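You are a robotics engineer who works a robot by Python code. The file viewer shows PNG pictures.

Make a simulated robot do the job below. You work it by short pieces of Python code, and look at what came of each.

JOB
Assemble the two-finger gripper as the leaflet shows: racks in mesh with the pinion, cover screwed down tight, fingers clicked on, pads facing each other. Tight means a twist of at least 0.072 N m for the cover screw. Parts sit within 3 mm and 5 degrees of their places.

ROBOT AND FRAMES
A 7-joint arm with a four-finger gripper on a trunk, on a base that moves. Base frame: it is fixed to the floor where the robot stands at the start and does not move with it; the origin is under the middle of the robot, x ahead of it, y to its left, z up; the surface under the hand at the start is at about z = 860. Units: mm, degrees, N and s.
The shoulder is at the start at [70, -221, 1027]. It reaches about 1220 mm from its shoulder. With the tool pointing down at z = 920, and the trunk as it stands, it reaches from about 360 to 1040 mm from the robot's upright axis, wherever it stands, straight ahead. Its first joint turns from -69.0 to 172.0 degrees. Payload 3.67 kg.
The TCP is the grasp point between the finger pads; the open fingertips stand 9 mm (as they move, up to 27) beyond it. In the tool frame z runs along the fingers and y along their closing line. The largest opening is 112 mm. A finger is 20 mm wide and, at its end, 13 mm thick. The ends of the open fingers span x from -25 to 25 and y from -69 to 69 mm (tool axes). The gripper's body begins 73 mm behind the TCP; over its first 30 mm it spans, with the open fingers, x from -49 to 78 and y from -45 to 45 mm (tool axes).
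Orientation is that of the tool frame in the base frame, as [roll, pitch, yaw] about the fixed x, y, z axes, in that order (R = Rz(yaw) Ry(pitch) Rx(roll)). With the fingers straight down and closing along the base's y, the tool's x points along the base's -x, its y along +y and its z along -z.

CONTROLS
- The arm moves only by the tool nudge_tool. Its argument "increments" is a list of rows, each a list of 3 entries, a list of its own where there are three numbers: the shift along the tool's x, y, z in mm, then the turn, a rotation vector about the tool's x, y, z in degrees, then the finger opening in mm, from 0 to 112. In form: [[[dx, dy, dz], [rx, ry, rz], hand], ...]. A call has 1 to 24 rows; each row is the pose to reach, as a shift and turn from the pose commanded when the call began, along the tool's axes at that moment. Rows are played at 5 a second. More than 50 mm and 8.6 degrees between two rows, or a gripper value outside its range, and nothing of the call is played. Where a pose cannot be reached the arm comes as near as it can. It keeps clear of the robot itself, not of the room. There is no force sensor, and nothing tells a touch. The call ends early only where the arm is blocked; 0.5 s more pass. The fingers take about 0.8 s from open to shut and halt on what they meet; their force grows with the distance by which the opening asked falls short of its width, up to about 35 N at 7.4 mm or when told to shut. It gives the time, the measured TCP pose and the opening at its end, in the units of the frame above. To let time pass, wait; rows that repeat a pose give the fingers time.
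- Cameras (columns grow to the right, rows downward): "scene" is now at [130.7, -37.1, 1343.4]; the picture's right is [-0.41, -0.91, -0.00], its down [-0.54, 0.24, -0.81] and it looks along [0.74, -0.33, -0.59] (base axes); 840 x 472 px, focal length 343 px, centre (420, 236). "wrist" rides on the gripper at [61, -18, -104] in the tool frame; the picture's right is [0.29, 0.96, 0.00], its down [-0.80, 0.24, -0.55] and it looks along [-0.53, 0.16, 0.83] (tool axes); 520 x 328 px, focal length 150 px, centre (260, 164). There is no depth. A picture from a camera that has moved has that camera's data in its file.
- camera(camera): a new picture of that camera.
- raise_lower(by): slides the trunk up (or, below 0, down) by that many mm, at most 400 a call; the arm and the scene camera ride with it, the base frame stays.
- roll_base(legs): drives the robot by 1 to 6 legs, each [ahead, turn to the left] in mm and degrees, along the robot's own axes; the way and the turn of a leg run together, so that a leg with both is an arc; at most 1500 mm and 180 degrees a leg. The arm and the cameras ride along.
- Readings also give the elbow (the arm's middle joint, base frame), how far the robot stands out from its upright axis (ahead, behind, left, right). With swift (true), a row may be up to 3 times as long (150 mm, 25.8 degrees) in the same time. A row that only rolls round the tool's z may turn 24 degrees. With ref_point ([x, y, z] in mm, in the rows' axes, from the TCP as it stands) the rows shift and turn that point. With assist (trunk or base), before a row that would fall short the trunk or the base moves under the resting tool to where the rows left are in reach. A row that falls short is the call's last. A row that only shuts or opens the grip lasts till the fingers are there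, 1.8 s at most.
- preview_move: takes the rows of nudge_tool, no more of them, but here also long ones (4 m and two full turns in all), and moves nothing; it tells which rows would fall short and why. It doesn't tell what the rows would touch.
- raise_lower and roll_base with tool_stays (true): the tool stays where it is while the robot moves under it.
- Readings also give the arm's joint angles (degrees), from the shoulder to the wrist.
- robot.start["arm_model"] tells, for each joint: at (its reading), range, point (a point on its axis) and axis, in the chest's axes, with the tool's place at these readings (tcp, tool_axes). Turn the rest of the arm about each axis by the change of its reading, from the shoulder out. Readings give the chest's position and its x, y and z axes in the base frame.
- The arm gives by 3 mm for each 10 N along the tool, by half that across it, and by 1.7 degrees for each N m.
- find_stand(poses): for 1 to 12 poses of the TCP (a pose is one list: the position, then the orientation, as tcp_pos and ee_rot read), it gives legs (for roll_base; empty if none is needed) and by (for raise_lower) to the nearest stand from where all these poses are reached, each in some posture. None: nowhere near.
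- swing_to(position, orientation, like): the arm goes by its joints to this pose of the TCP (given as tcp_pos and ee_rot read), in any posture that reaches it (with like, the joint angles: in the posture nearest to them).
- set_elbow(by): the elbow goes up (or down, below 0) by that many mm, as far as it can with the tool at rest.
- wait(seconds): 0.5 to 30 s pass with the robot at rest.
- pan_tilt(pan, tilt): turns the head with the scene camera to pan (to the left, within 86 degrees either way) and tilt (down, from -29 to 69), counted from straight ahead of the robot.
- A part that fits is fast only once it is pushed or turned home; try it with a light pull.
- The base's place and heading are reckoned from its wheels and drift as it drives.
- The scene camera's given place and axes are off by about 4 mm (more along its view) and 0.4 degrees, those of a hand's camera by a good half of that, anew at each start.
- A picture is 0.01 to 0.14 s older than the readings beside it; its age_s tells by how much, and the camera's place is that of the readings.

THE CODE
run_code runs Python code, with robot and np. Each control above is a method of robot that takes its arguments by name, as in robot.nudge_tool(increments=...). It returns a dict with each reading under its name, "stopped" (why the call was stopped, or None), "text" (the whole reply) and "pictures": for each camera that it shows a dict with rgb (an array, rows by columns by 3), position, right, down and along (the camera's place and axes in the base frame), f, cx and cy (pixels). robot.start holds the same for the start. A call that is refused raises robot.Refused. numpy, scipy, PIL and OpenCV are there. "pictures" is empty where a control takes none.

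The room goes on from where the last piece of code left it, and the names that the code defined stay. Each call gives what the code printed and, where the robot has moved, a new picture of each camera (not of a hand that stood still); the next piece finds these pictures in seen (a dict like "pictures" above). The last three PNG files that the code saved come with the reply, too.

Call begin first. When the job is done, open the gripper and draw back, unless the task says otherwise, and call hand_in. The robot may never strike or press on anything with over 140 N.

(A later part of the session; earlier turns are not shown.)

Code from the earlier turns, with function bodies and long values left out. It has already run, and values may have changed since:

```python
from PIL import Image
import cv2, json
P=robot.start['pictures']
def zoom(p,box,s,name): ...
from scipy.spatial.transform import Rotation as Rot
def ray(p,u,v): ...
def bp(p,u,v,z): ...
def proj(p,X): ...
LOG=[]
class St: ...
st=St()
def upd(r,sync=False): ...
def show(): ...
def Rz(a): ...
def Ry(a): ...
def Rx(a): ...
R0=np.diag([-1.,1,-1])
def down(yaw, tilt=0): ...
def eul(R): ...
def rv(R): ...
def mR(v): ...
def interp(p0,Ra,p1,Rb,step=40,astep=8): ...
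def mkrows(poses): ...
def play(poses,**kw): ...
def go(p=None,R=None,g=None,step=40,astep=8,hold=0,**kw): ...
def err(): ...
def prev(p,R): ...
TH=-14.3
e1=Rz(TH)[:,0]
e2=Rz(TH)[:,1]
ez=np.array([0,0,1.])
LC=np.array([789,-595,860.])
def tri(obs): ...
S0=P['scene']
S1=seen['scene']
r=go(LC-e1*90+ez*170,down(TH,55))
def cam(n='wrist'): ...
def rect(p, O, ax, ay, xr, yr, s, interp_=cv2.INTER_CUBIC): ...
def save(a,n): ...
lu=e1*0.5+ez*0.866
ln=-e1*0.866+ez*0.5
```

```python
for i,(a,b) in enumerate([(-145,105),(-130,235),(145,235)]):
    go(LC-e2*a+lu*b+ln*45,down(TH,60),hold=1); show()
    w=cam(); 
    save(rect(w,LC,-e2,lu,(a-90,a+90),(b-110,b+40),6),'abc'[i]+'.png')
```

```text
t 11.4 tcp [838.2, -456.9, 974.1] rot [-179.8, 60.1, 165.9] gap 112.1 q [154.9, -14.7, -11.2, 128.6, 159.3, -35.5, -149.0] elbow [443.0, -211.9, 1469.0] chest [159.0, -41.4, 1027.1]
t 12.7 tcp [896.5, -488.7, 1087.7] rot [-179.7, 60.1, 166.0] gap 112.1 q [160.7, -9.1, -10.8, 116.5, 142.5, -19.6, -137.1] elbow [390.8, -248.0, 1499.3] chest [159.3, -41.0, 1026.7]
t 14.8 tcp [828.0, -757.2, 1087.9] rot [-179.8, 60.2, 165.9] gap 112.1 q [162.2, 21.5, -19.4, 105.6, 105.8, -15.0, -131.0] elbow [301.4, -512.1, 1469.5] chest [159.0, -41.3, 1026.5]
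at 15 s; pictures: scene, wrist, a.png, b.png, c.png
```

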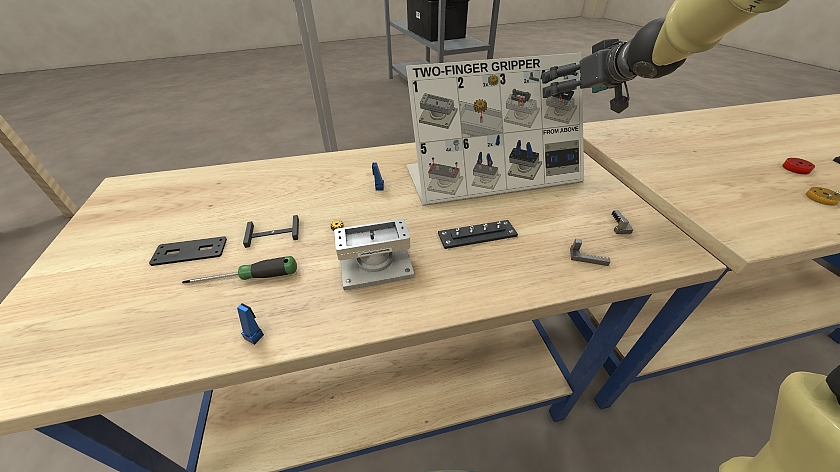

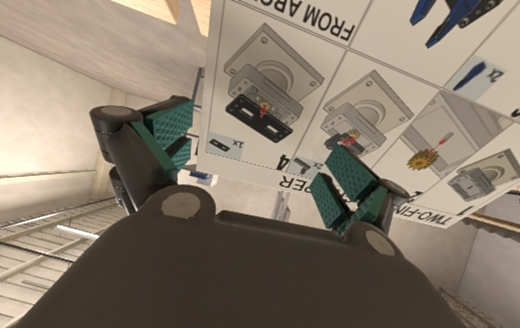

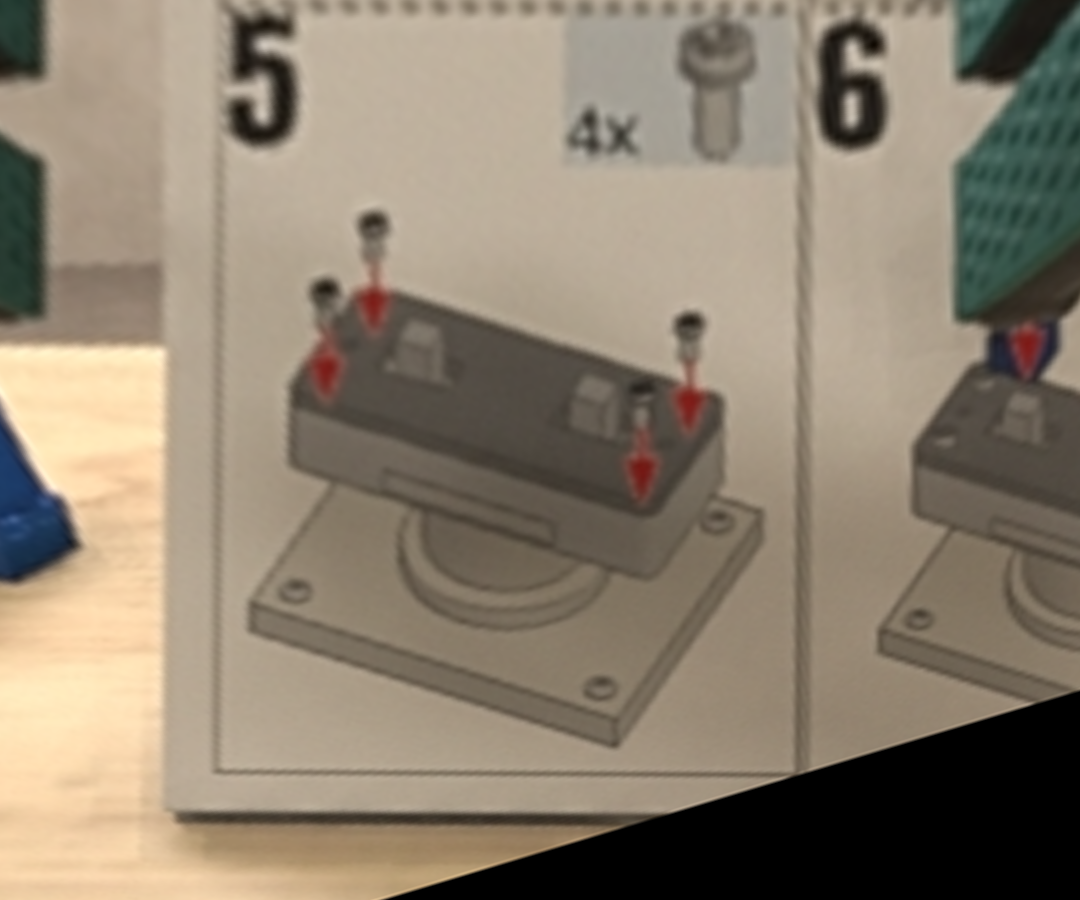

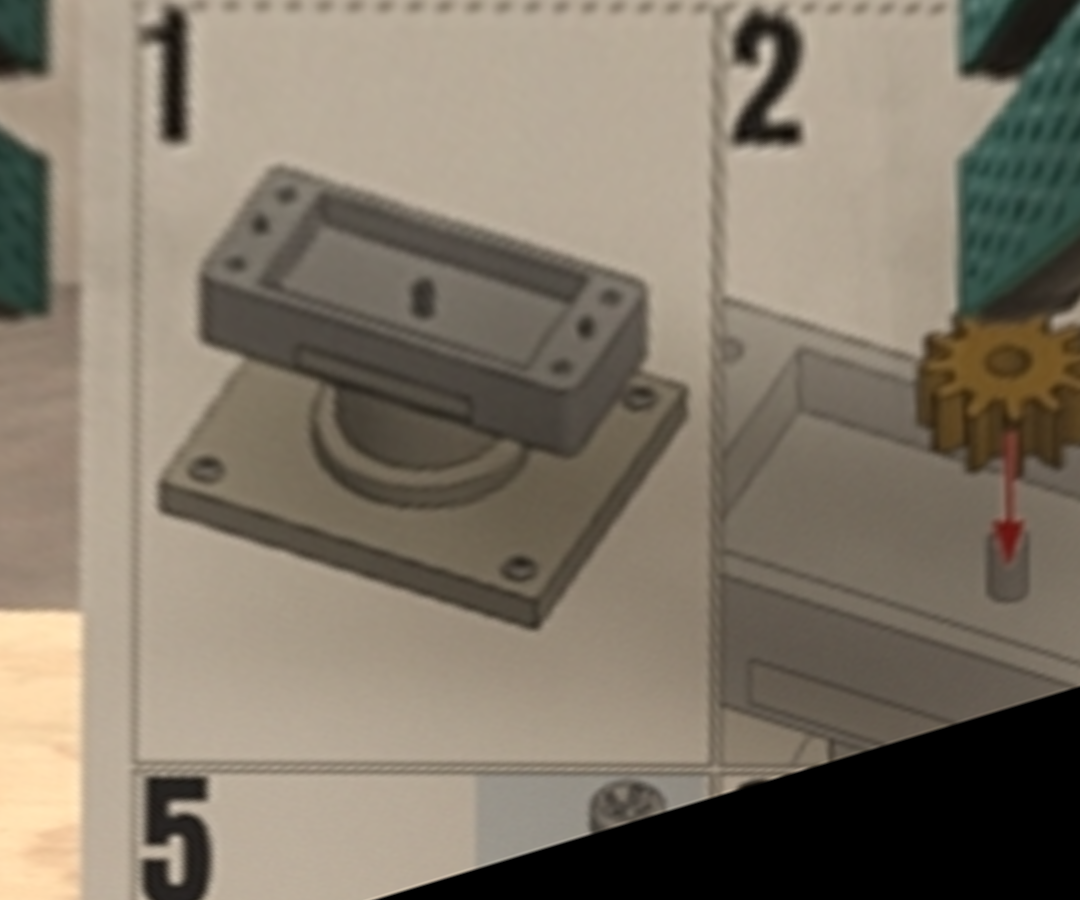

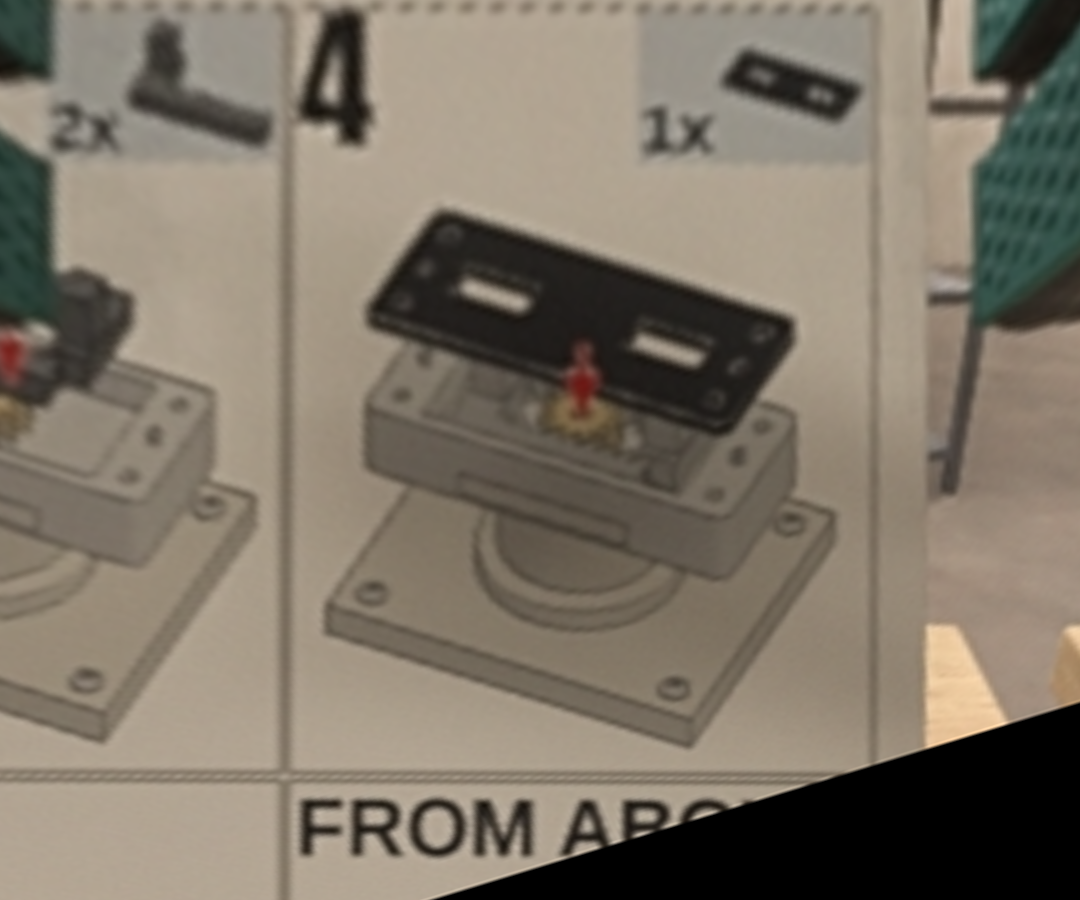

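```python
go([620,-640,1100],down(TH,30)); go([560,-620,1060],down(TH,0)); show()
r=upd(robot.set_elbow(by=-200)); show()
print(prev([720,-230,1000],down(TH,0)))
print(prev([910,85,900],down(TH,0)))
print(prev([660,0,920],down(TH,0)))
```

```text
t 17.6 tcp [560.3, -619.6, 1059.1] rot [179.9, 0.2, 165.7] gap 112.1 q [158.9, -14.7, -45.3, 118.2, 29.5, -59.9, -56.8] elbow [403.1, -220.2, 1495.2] chest [159.1, -41.1, 1026.7]
t 18.2 tcp [561.8, -621.2, 1057.1] rot [179.8, 0.1, 165.7] gap 112.1 q [158.8, -14.6, -45.3, 118.1, 29.4, -60.0, -56.8] elbow [403.7, -220.9, 1492.9] chest [159.2, -41.5, 1026.7]
would fall short: row 2, 3 (row 2: the arm would meet the robot's body; short by 116.0 mm and 0.0 degrees; another posture of the arm reaches the last pose; with assist the robot looks for a place from which the rows are in reach)
every row is in reach
would fall short: row 1, 2, 3, 4, 5 (row 1: the arm would meet the robot's body; short by 9.0 mm and 0.0 degrees; another posture of the arm reaches the last pose; with assist the robot looks for a place from which the rows are in reach)
at 18 s; pictures: scene, wrist
```

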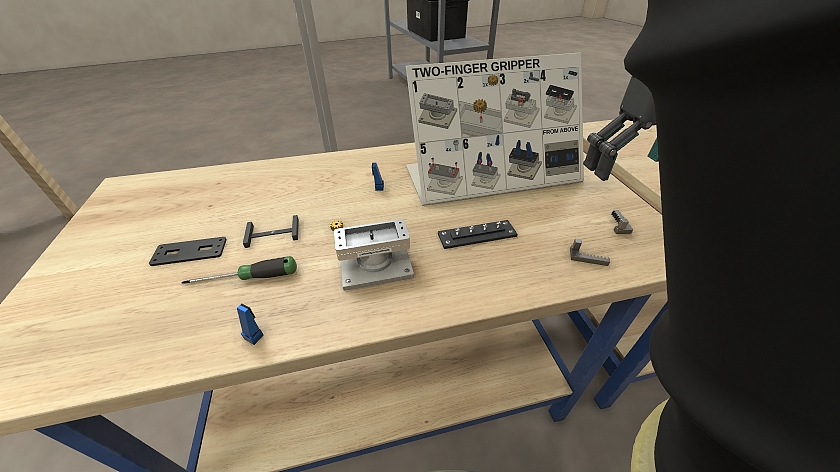

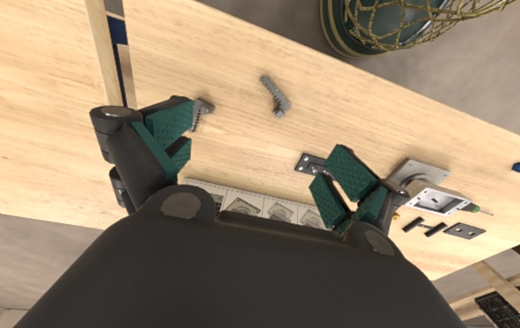

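```python
AM=robot.start['arm_model']
q0=np.array(AM['at']); AP=np.array(AM['point']); AA=np.array(AM['axis']); AA/=np.linalg.norm(AA,axis=1)[:,None]; QR=np.array(AM['range'])
def fk(q,chest=None,dz=0):
    r=st.r; C=np.array(r['chest position'])+[0,0,dz]; CA=np.array(r['chest axes']).T
    R=np.eye(3); t=np.zeros(3); pts=[]
    for i in range(7):
        pts.append(R@AP[i]+t)
        Ri=mR(AA[i]*(q[i]-q0[i])); t=t+R@(AP[i]-Ri@AP[i]); R=R@Ri
    p=R@np.array(AM['tcp'])+t; Rt=R@np.array(AM['tool_axes']).T
    return C+CA@p, CA@Rt, C+(CA@np.array(pts).T).T
p,R,pts=fk(st.r['joint angles']); print(p,st.p,eul(R),pts)
from scipy.optimize import least_squares
def ik(p,R,qs,dz=0,w=0.02):
    qs=np.array(qs,float)
    def f(q):
        a,b,_=fk(q,dz=dz); return np.r_[a-p,5*rv(b@R.T),w*(q-qs)]
    s=least_squares(f,np.clip(qs,QR[:,0]+1,QR[:,1]-1),bounds=(QR[:,0],QR[:,1])); return s.x,np.linalg.norm(s.fun[:6])
for dz in (0,-100,150):
  for q2 in (30,55,80,100):
    q,e=ik(np.array([730,-230,930]),down(TH),[130,q2,20,110,-40,-70,0],dz)
    print(dz,q.round(0),round(e,1),fk(q,dz=dz)[2][3])
```

```text
[ 560.53 -620.52 1057.79] [ 561.8 -621.2 1057.1] [179.81   0.04 165.87] [[ 194.63 -190.06 1026.75]
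 [ 174.26 -272.89 1026.82]
 [ 236.66 -247.73 1167.53]
 [ 401.85 -219.81 1492.76]
 [ 467.62 -354.54 1443.16]
 [ 560.13 -621.21 1279.29]
 [ 560.3  -621.07 1224.29]]
0 [154.   7.  27. 119. -26. -43.  43.] 0.0 [ 411.07 -383.77 1477.77]
0 [151.  12.  31. 119. -34. -46.  50.] 0.0 [ 418.18 -427.1  1460.93]
0 [148.  17.  37. 119. -42. -51.  57.] 0.0 [ 427.39 -473.69 1435.88]
0 [144.  21.  41. 119. -48. -54.  61.] 0.0 [ 435.32 -507.6  1412.16]
-100 [160.  11.  31. 115. -24. -55.  41.] 0.0 [ 354.99 -405.05 1397.56]
-100 [157.  16.  35. 115. -31. -58.  48.] 0.0 [ 365.46 -446.6  1379.58]
-100 [153.  20.  40. 115. -37. -61.  53.] 0.0 [ 376.91 -483.71 1358.35]
-100 [151.  23.  44. 115. -41. -64.  56.] 0.0 [ 385.9  -508.55 1340.83]
150 [143.  -2.  20. 121. -25. -25.  41.] 0.0 [ 512.08 -322.9  1570.64]
150 [142.   1.  22. 121. -33. -27.  48.] 0.0 [ 513.85 -349.24 1564.86]
150 [139.   7.  27. 121. -46. -32.  59.] 0.0 [ 517.17 -402.74 1547.33]
150 [131.  20.  39. 121. -66. -45.  74.] 0.0 [ 522.75 -515.63 1479.08]
at 18 s; pictures: none, as the robot has not moved
```

```python
tp=np.array([600,-540,1080.])
q,e=ik(tp,down(TH),[135,60,60,115,-60,-70,50]); print(q,e,fk(q)[2][3])
def swing(p,R,like=None):
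    kw={} if like is None else {'like':[float(x) for x in like]}
    r=robot.swing_to(position=[float(x) for x in p],orientation=[float(x) for x in eul(R)],**kw); upd(r); st.cp=np.array(p,float); st.cR=R; return r
swing(tp,down(TH),q); show()
print(prev([720,-230,1000],down(TH,0)))
print(prev([910,85,900],down(TH,0)))
print(prev([660,0,920],down(TH,0)))
```

```text
[ 147.05   69.35   58.08  118.83  -63.25 -100.89   47.08] 0.0023247043662291637 [ 188.64 -766.2  1194.61]
t 24.4 tcp [601.4, -539.4, 1079.2] rot [179.9, 0.1, 165.8] gap 112.1 q [150.2, 68.6, 54.4, 118.8, -62.5, -99.7, 46.2] elbow [180.6, -763.3, 1201.5] chest [158.7, -41.6, 1024.5]
every row is in reach
every row is in reach
every row is in reach
at 24 s; pictures: scene, wrist
```

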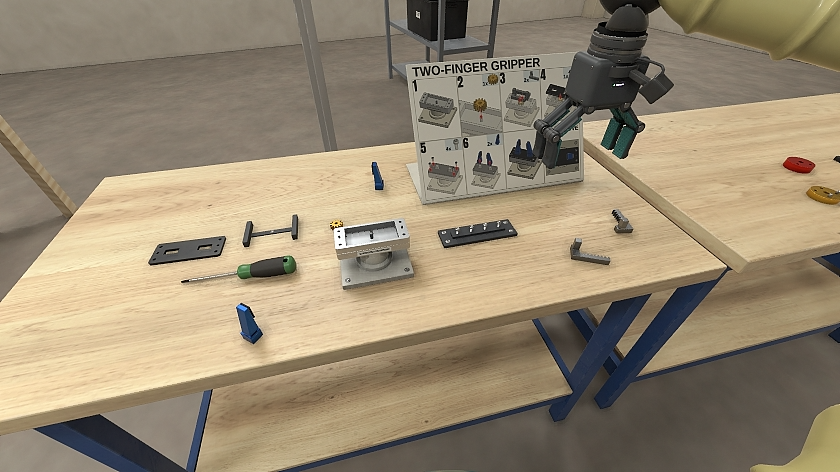

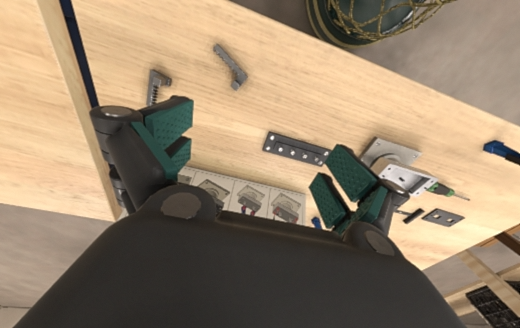

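```python
def top(p,C,half=(60,45),s=8,th=TH):
    return rect(p,C,-Rz(th)[:,1],Rz(th)[:,0],(-half[0],half[0]),(-half[1],half[1]),s)
V={}
def look(name,C,h=45,fw=25,yaw=TH,tilt=0,half=(60,45),s=8,fn=None):
    C=np.array(C,float); go(C+Rz(yaw)[:,0]*fw+ez*h,down(yaw,tilt),hold=1)
    w=cam(); V.setdefault(name,[]).append(w)
    if fn: save(top(w,C,half,s),fn)
    return w
look('rackB',[575,-725,870],h=55,fn='a.png'); show()
look('rackA',[535,-585,870],h=55,fn='b.png'); show()
look('screws',[690,-444,875],h=45,half=(90,50),fn='c.png'); show()
```

```text
t 26.9 tcp [598.2, -731.2, 927.1] rot [179.8, 0.1, 165.8] gap 112.1 q [145.7, 82.5, 44.0, 109.8, -80.8, -96.6, 25.4] elbow [124.9, -787.2, 1088.0] chest [160.0, -42.5, 1024.4]
t 28.4 tcp [559.8, -588.6, 926.7] rot [179.9, 0.1, 165.8] gap 112.1 q [145.4, 82.5, 47.3, 127.1, -77.5, -96.0, 43.0] elbow [122.8, -788.1, 1087.7] chest [160.4, -40.1, 1025.5]
t 31.1 tcp [713.8, -452.7, 920.3] rot [179.9, 0.1, 166.0] gap 112.1 q [132.2, 54.2, 51.9, 117.9, -70.0, -77.8, 53.8] elbow [330.1, -727.0, 1230.1] chest [160.8, -40.5, 1028.9]
at 31 s; pictures: scene, wrist, a.png, b.png, c.png
```

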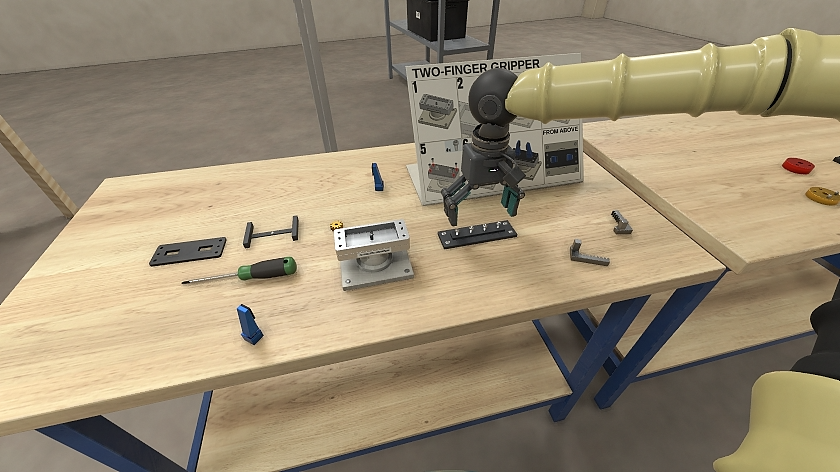

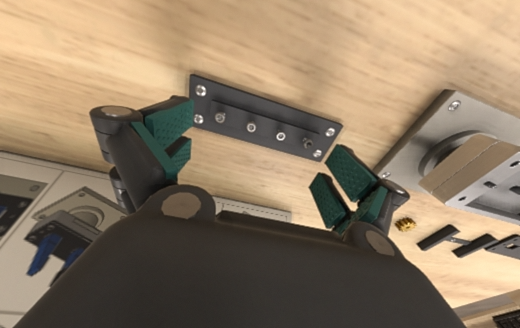

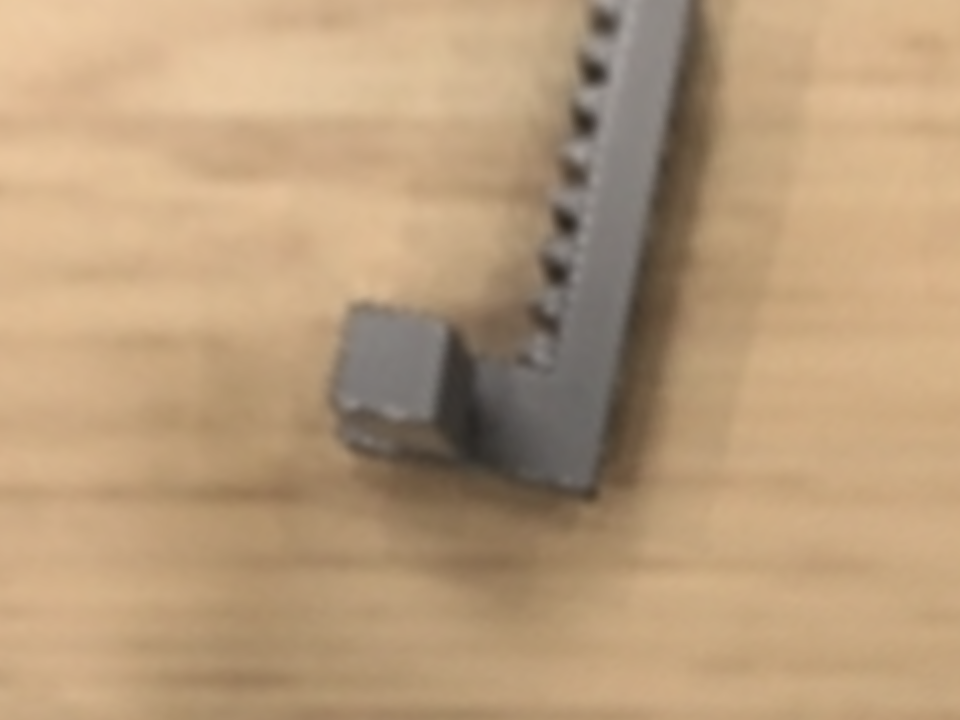

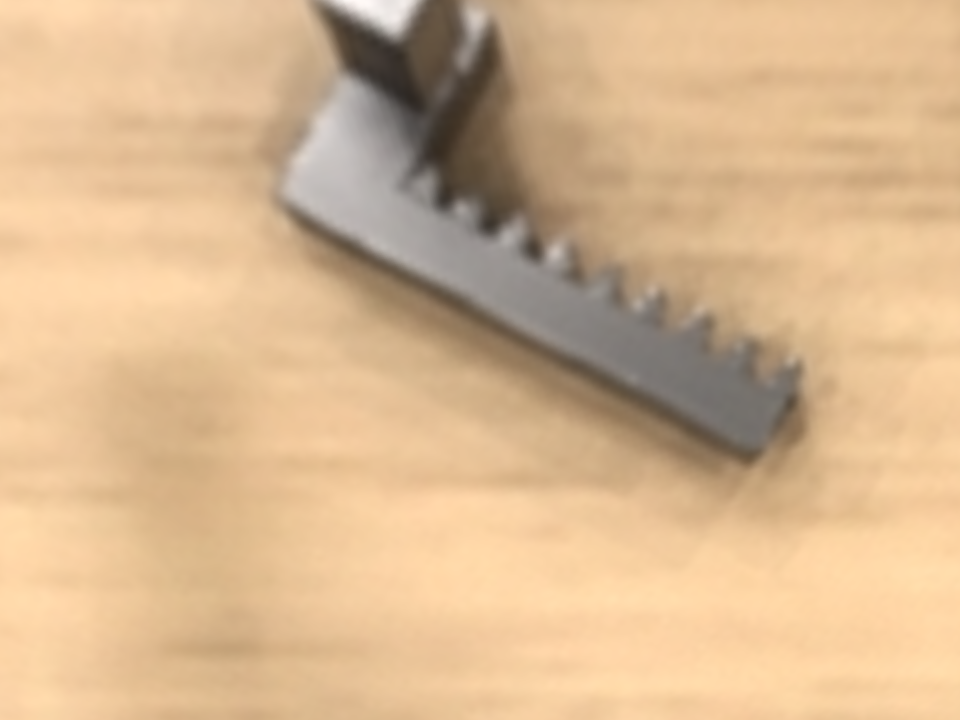

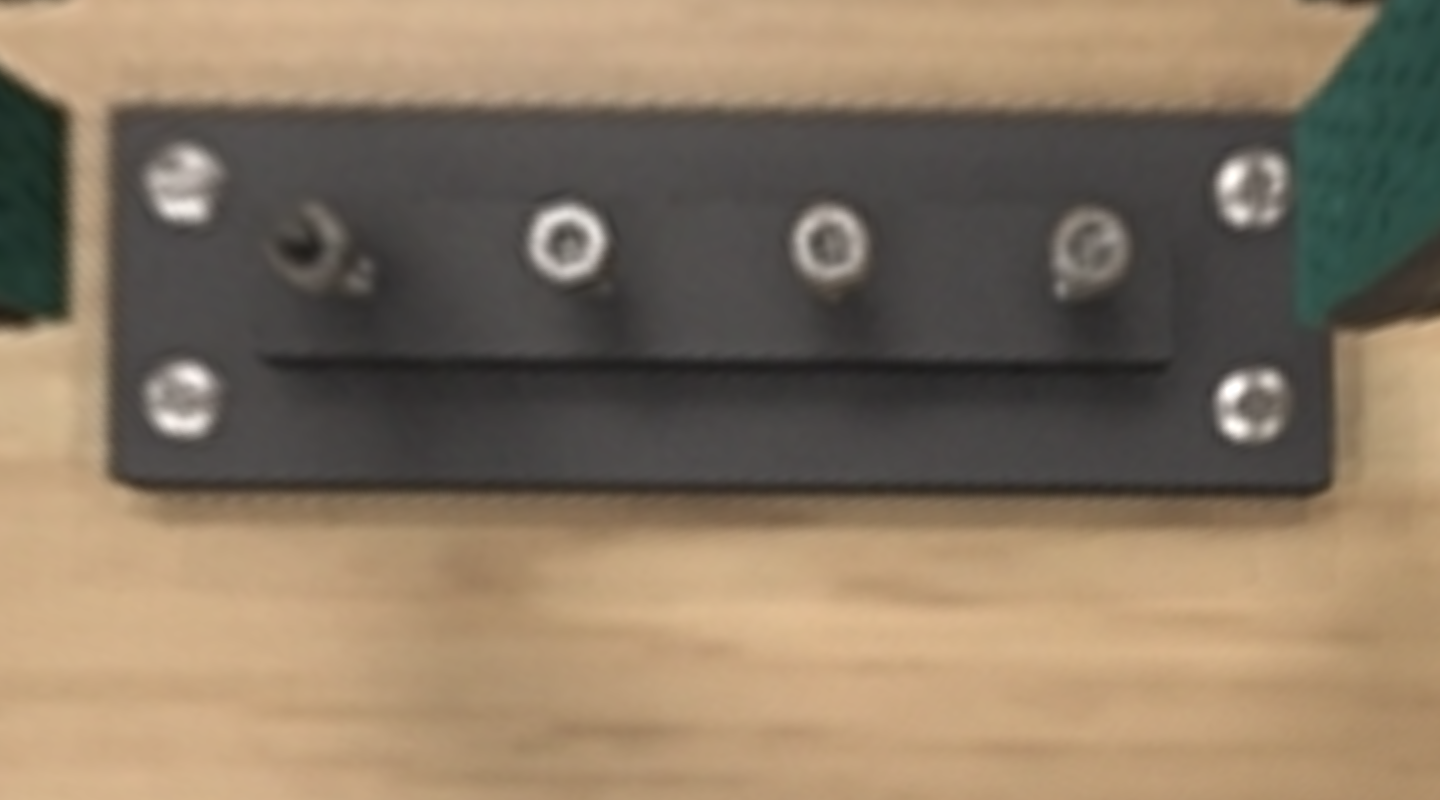

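```python
go(st.cp+ez*70)
look('hous',[722,-228,922],h=45,half=(80,60),fn='a.png'); show()
go([820,-215,990])
look('pin',[855,-197,868],h=55,half=(40,30),s=14,fn='b.png'); show()
go(st.cp+ez*70)
look('fB',[946,-331,900],h=80,half=(40,40),s=12,fn='c.png'); show()
```

```text
t 33.8 tcp [747.3, -234.1, 968.1] rot [179.9, 0.1, 165.9] gap 112.1 q [131.5, 32.1, 60.4, 115.5, -59.9, -72.5, 69.7] elbow [459.5, -600.6, 1315.5] chest [158.7, -40.6, 1026.2]
t 36.1 tcp [880.9, -203.4, 922.4] rot [179.9, 0.1, 165.9] gap 112.1 q [122.4, 21.4, 60.1, 96.8, -60.8, -71.9, 62.9] elbow [552.4, -532.4, 1272.3] chest [159.9, -40.0, 1025.4]
t 38.7 tcp [971.9, -335.0, 979.6] rot [179.9, 0.0, 165.9] gap 112.1 q [120.3, 24.4, 60.5, 79.0, -59.7, -81.1, 45.3] elbow [547.0, -555.9, 1256.1] chest [158.8, -41.4, 1026.0]
at 39 s; pictures: scene, wrist, a.png, b.png, c.png
```

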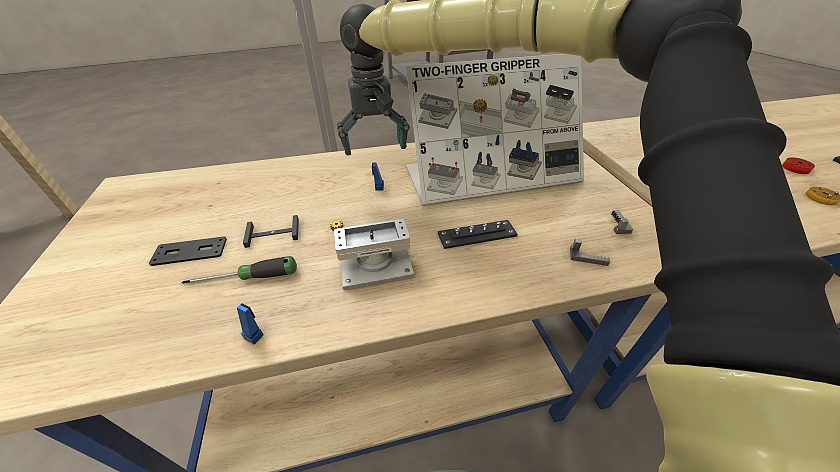

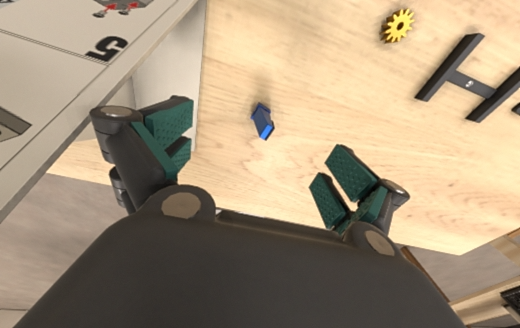

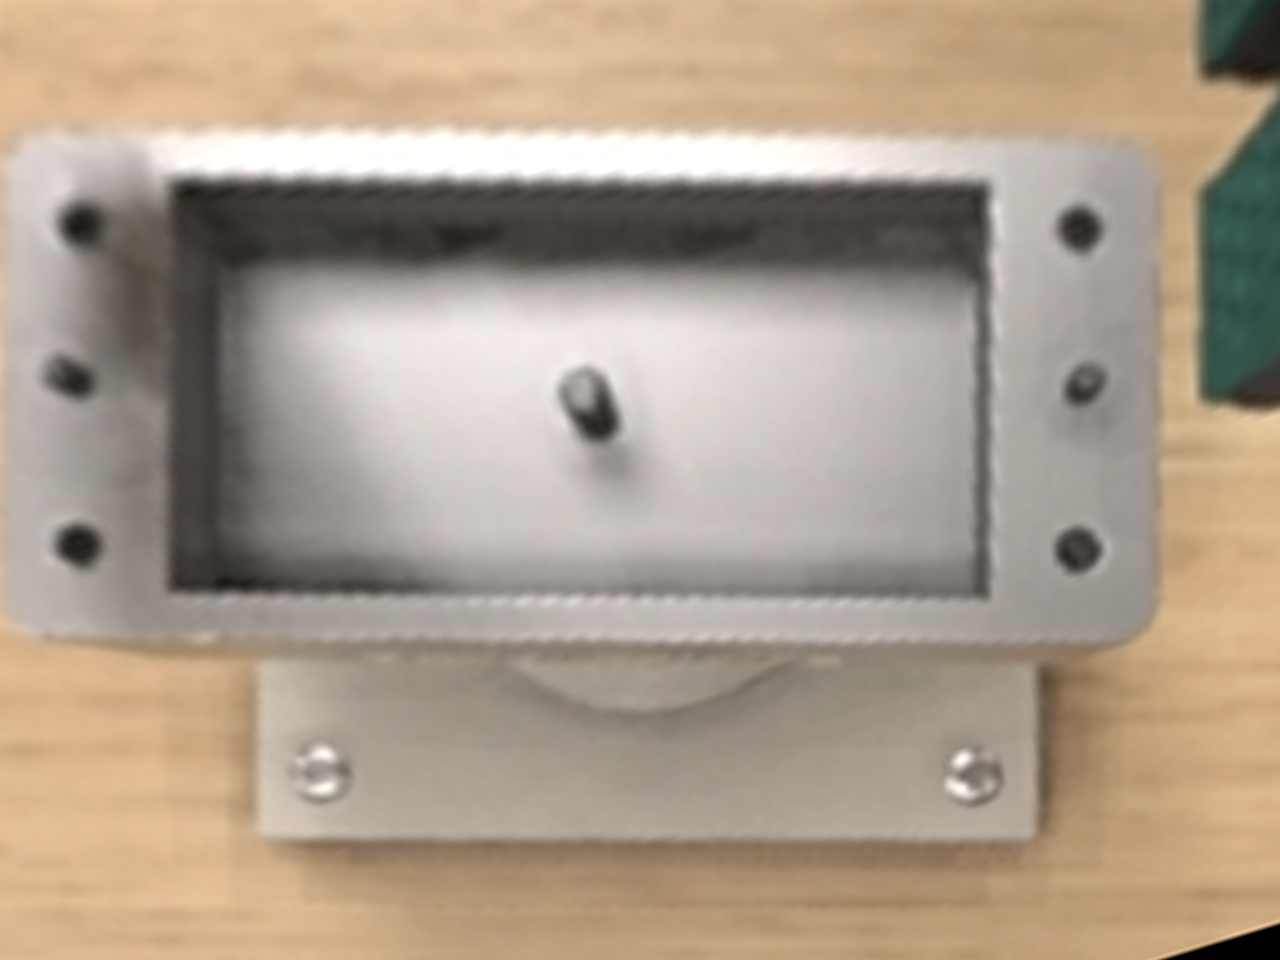

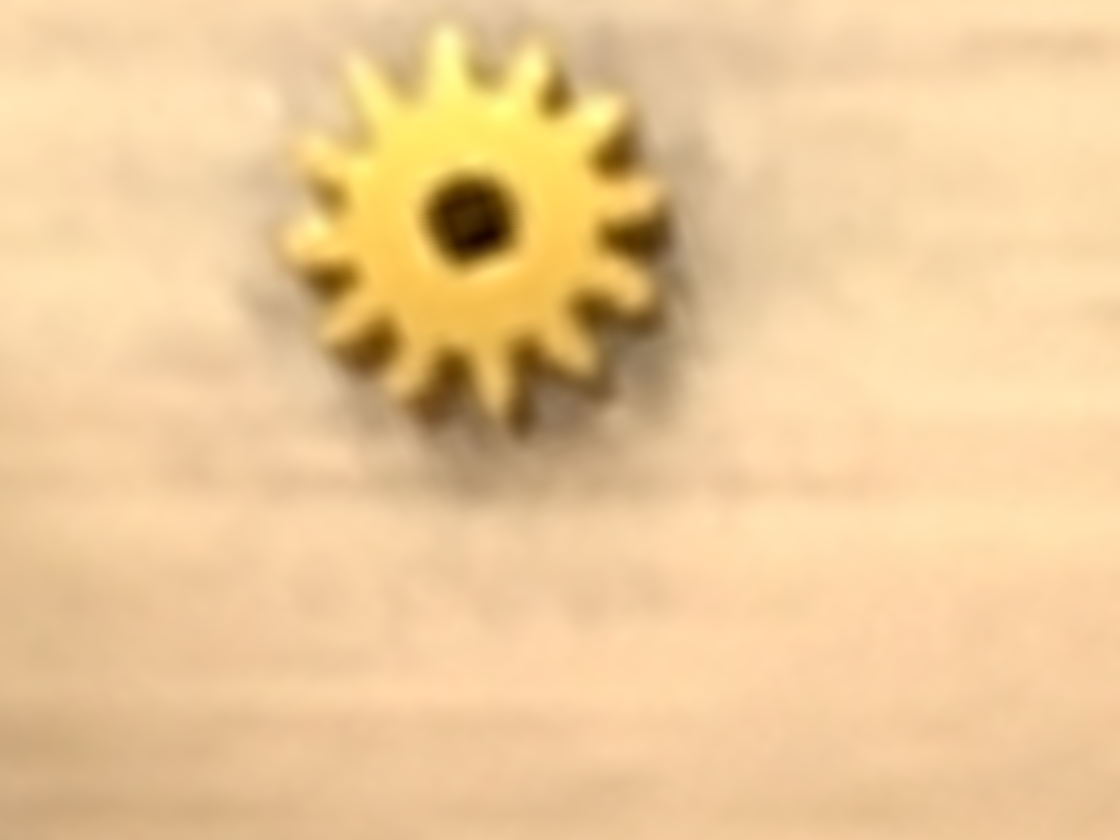

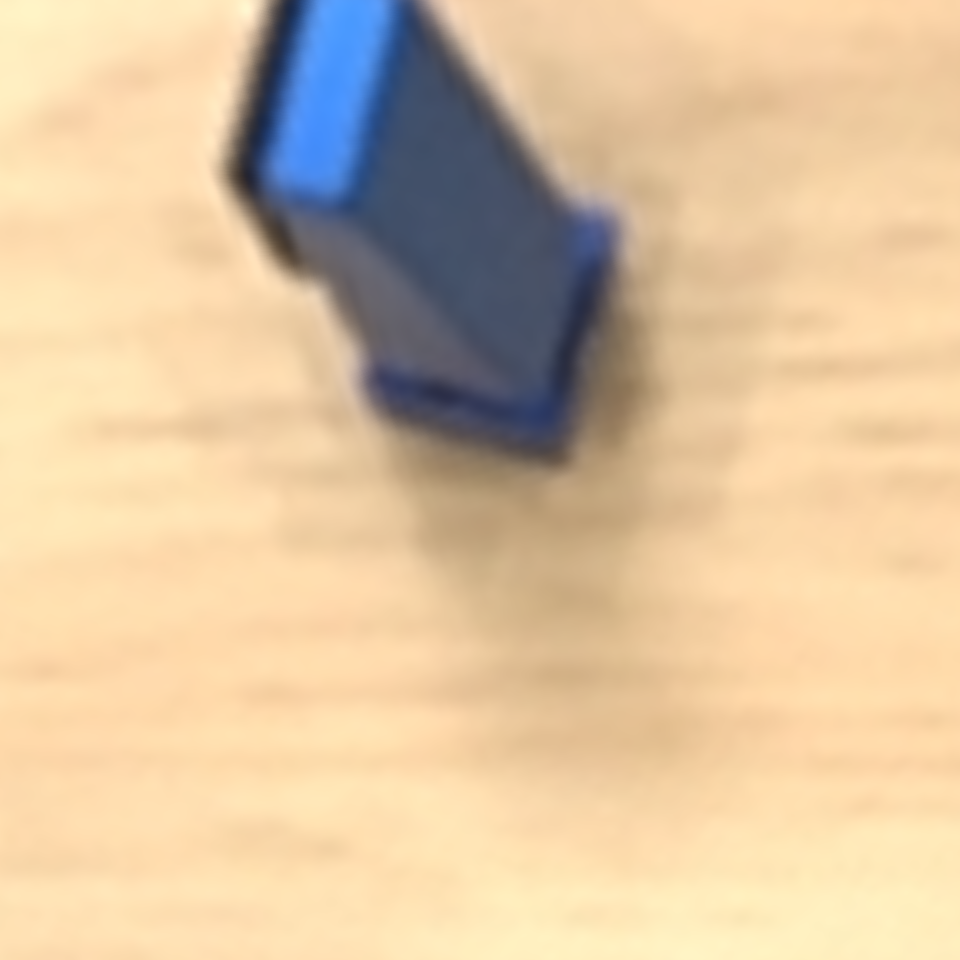

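```python
go([940,-200,990])
look('H',[895,-69,868],h=50,half=(75,50),s=8,fn='a.png'); show()
look('cover',[919,84,864],h=50,half=(80,50),s=8,fn='b.png'); show()
look('sd',[800,5,872],h=75,fw=35,half=(130,50),s=6,fn='c.png'); show()
```

```text
t 42.2 tcp [917.8, -74.7, 919.6] rot [179.9, 0.1, 165.9] gap 112.1 q [119.6, 8.4, 63.0, 86.9, -58.0, -72.2, 66.5] elbow [609.6, -423.3, 1268.5] chest [159.9, -41.6, 1025.0]
t 43.5 tcp [945.3, 75.9, 917.5] rot [179.9, 0.0, 165.9] gap 112.1 q [116.7, -7.2, 65.7, 71.8, -54.9, -75.0, 68.7] elbow [645.2, -289.1, 1243.2] chest [159.9, -42.0, 1025.0]
t 45.5 tcp [834.1, -3.7, 947.2] rot [179.9, 0.1, 165.9] gap 112.1 q [124.6, 5.9, 66.3, 95.8, -55.6, -70.5, 76.6] elbow [592.8, -396.1, 1311.8] chest [160.2, -41.1, 1026.7]
at 46 s; pictures: scene, wrist, a.png, b.png, c.png
```

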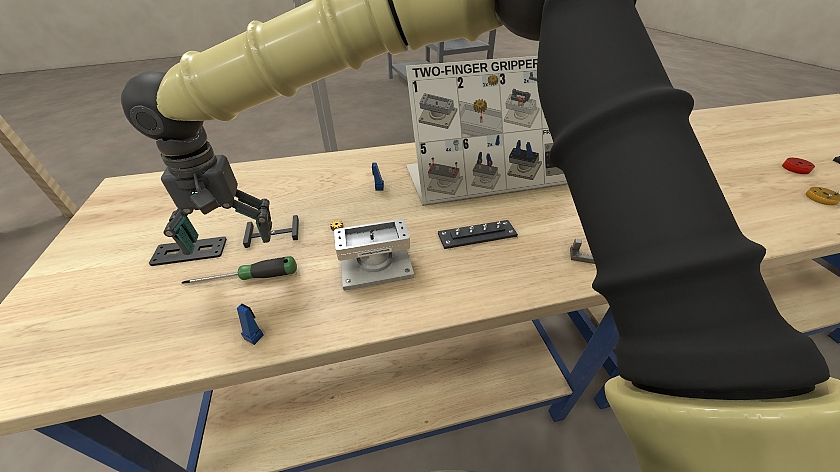

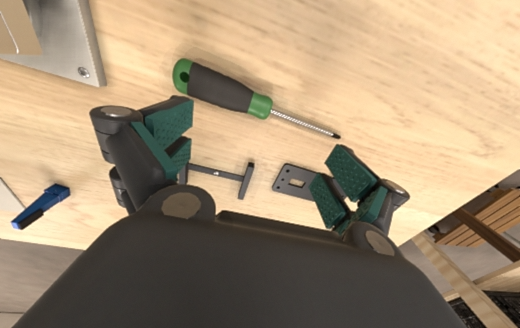

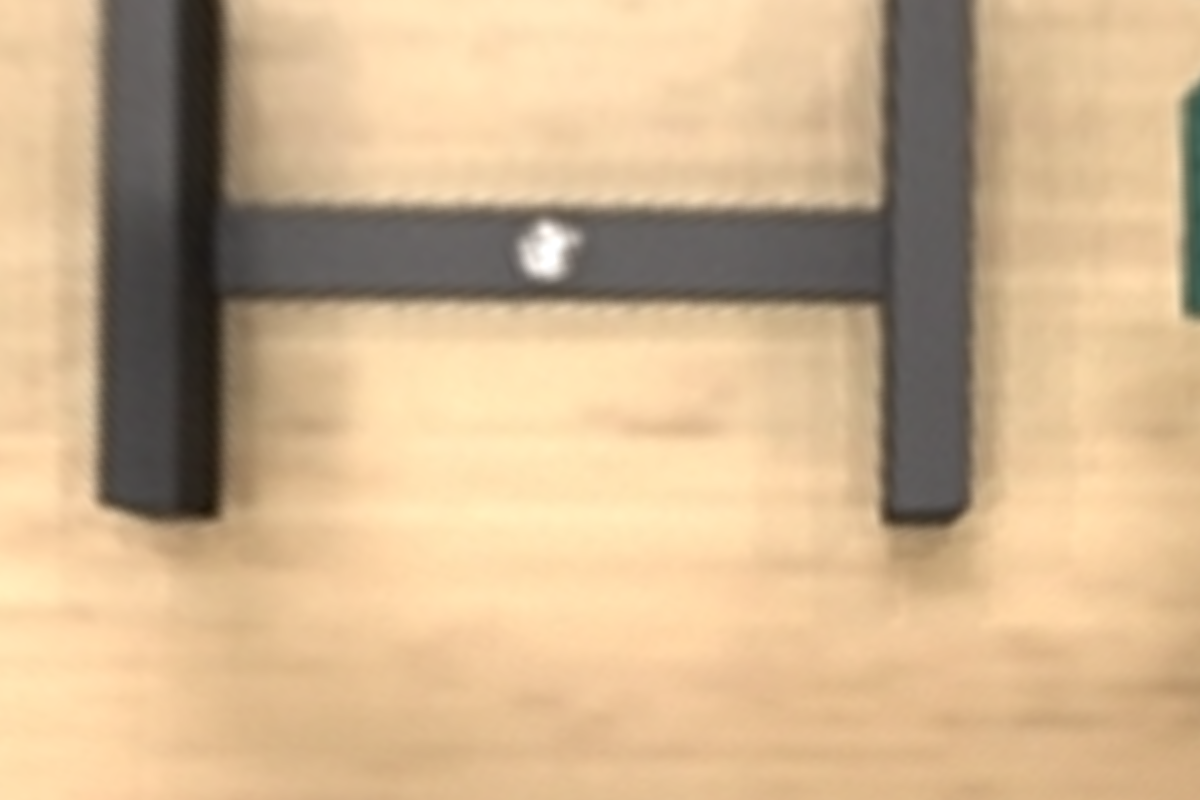

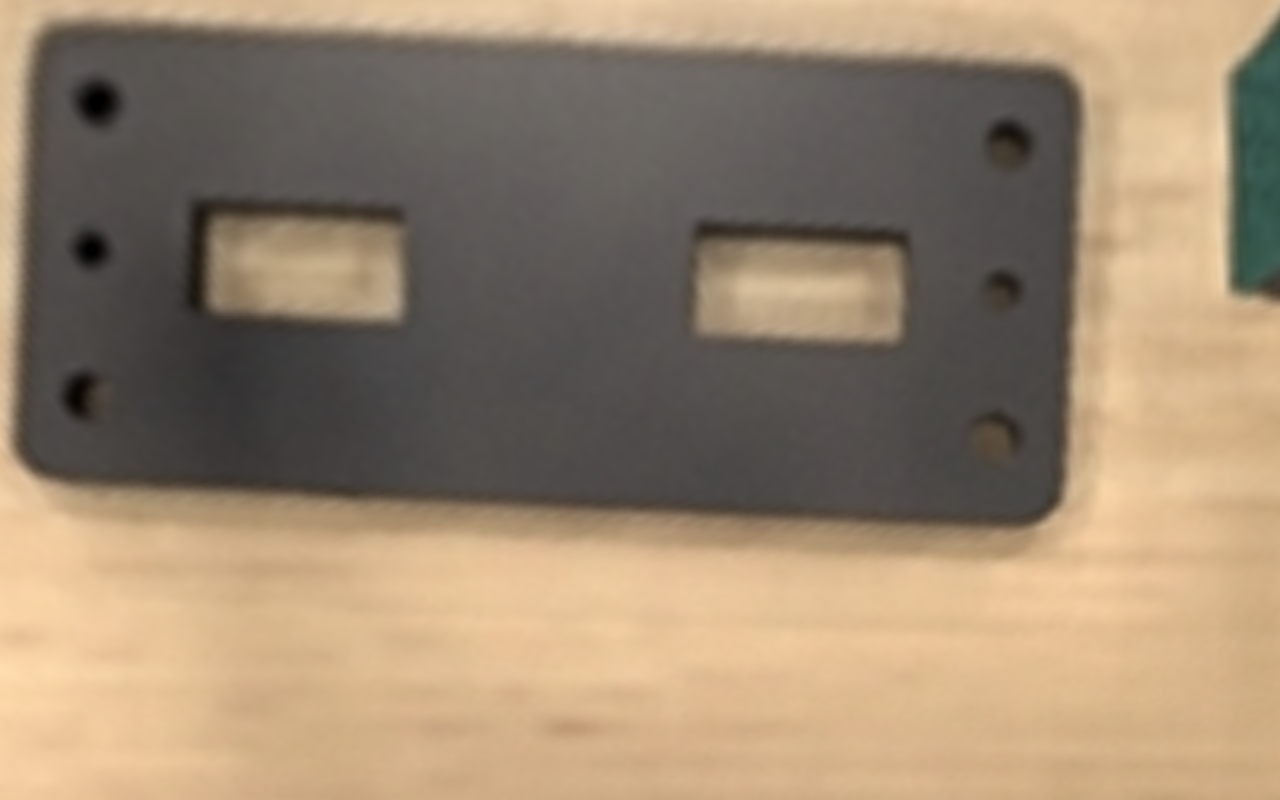

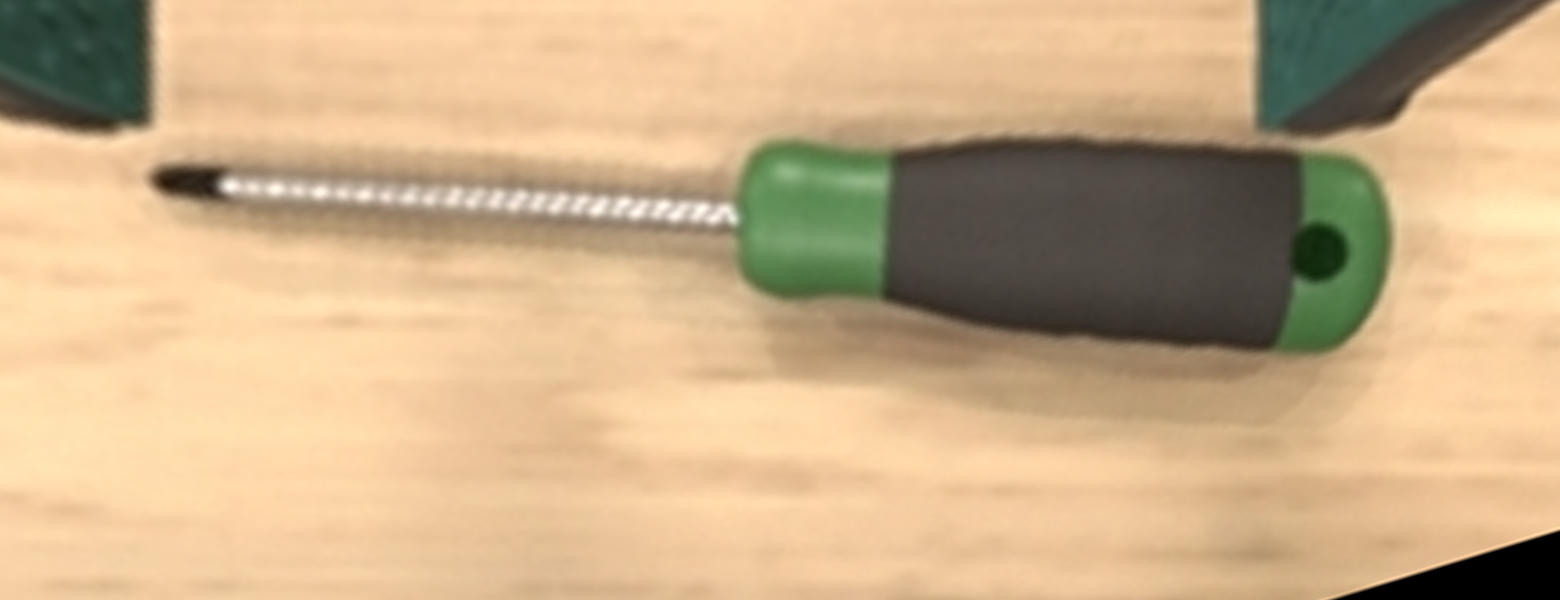

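```python
import datetime; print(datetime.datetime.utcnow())
go(st.cp+ez*50)
HC=np.array([725,-222,934.])
V['cal']=[]
for yaw,tilt,fw,h in [(TH,0,25,45),(TH,0,45,80),(TH,20,0,50),(TH,-15,30,50),(TH+45,0,30,50),(TH+90,0,40,60),(TH+90,20,10,60),(TH+135,0,30,60),(TH+180,0,30,50)]:
    w=look('cal',HC,h=h,fw=fw,yaw=yaw,tilt=tilt); show(); print(err())
def mosaic(ims,cols):
    h,wd=ims[0].shape[:2]; rows=(len(ims)+cols-1)//cols
    M=np.zeros((rows*h,cols*wd,3),np.uint8)
    for i,a in enumerate(ims): M[(i//cols)*h:(i//cols)*h+h,(i%cols)*wd:(i%cols)*wd+wd]=a
    return M
save(mosaic([top(w,HC,(80,45),3) for w in V['cal']],3),'a.png')
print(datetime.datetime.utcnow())
```

```text
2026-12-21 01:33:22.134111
t 48.5 tcp [748.0, -227.2, 976.8] rot [179.9, 0.1, 166.0] gap 112.1 q [131.1, 31.7, 61.9, 114.8, -59.6, -73.5, 70.2] elbow [460.8, -598.9, 1313.3] chest [158.0, -40.3, 1027.5]
(array([-1.23,  0.97, -2.2 ]), array([ 0.07, -0.12,  0.3 ]))
t 49.3 tcp [768.8, -234.3, 1012.6] rot [179.9, 0.1, 165.9] gap 112.1 q [131.9, 31.3, 63.2, 110.7, -57.5, -76.8, 67.2] elbow [460.4, -593.4, 1322.9] chest [159.0, -40.7, 1026.4]
(array([ 0.19, -1.19, -1.4 ]), array([ 0.07, -0.12,  0.2 ]))
t 50.5 tcp [724.7, -221.5, 983.7] rot [180.0, 20.2, 165.8] gap 112.1 q [138.6, 32.2, 59.1, 127.4, -78.6, -64.7, 86.4] elbow [420.7, -592.2, 1357.2] chest [159.5, -41.8, 1027.6]
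(array([-0.3,  0.5, -0.3]), array([-0.05, -0.19,  0.1 ]))
t 51.9 tcp [755.6, -229.3, 983.0] rot [179.7, -15.0, 165.9] gap 112.1 q [127.2, 30.0, 62.8, 106.3, -46.8, -82.6, 62.7] elbow [489.6, -587.3, 1296.7] chest [157.7, -41.2, 1026.5]
(array([ 1.53,  0.11, -1.  ]), array([ 0.28, -0.07,  0.12]))
t 53.8 tcp [751.5, -206.5, 983.8] rot [180.0, 0.0, -149.3] gap 112.1 q [125.3, 31.8, 69.9, 113.9, -62.6, -78.9, 29.5] elbow [486.0, -601.2, 1282.4] chest [158.1, -41.2, 1027.0]
(array([ 0.7 ,  0.18, -0.2 ]), array([ 0.,  0., -0.]))
t 55.4 tcp [733.9, -182.9, 994.0] rot [-179.9, 0.1, -104.1] gap 112.1 q [121.3, 31.6, 76.9, 115.3, -64.4, -82.7, -10.6] elbow [502.5, -603.4, 1261.5] chest [159.7, -41.8, 1027.4]
(array([-0.98,  0.34,  0.  ]), array([ 0.07, -0.12,  0.2 ]))
t 56.6 tcp [727.5, -213.0, 994.0] rot [-179.9, 20.0, -104.6] gap 112.1 q [115.9, 44.4, 81.5, 120.2, -63.9, -70.1, -15.9] elbow [443.4, -687.4, 1197.1] chest [159.2, -41.6, 1025.3]
(array([ 0.03, -0.69,  0.  ]), array([-0.02, -0.09, -0.33]))
t 58.5 tcp [709.6, -196.3, 994.9] rot [-179.9, 0.1, -59.4] gap 112.1 q [116.6, 35.1, 83.1, 118.9, -66.8, -87.2, -52.6] elbow [499.3, -630.1, 1222.8] chest [159.2, -41.3, 1027.5]
(array([-0.08, -0.1 ,  0.9 ]), array([ 0.14, -0.04, -0.1 ]))
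t 60.4 tcp [697.0, -213.8, 984.6] rot [-179.9, 0.2, -14.3] gap 112.1 q [112.0, 37.9, 87.8, 121.2, -69.2, -90.7, -96.4] elbow [494.5, -648.9, 1187.6] chest [159.3, -42.4, 1025.5]
(array([1.07, 0.79, 0.6 ]), array([ 0.15,  0.17, -0.  ]))
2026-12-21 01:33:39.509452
at 60 s; pictures: scene, wrist, a.png
```

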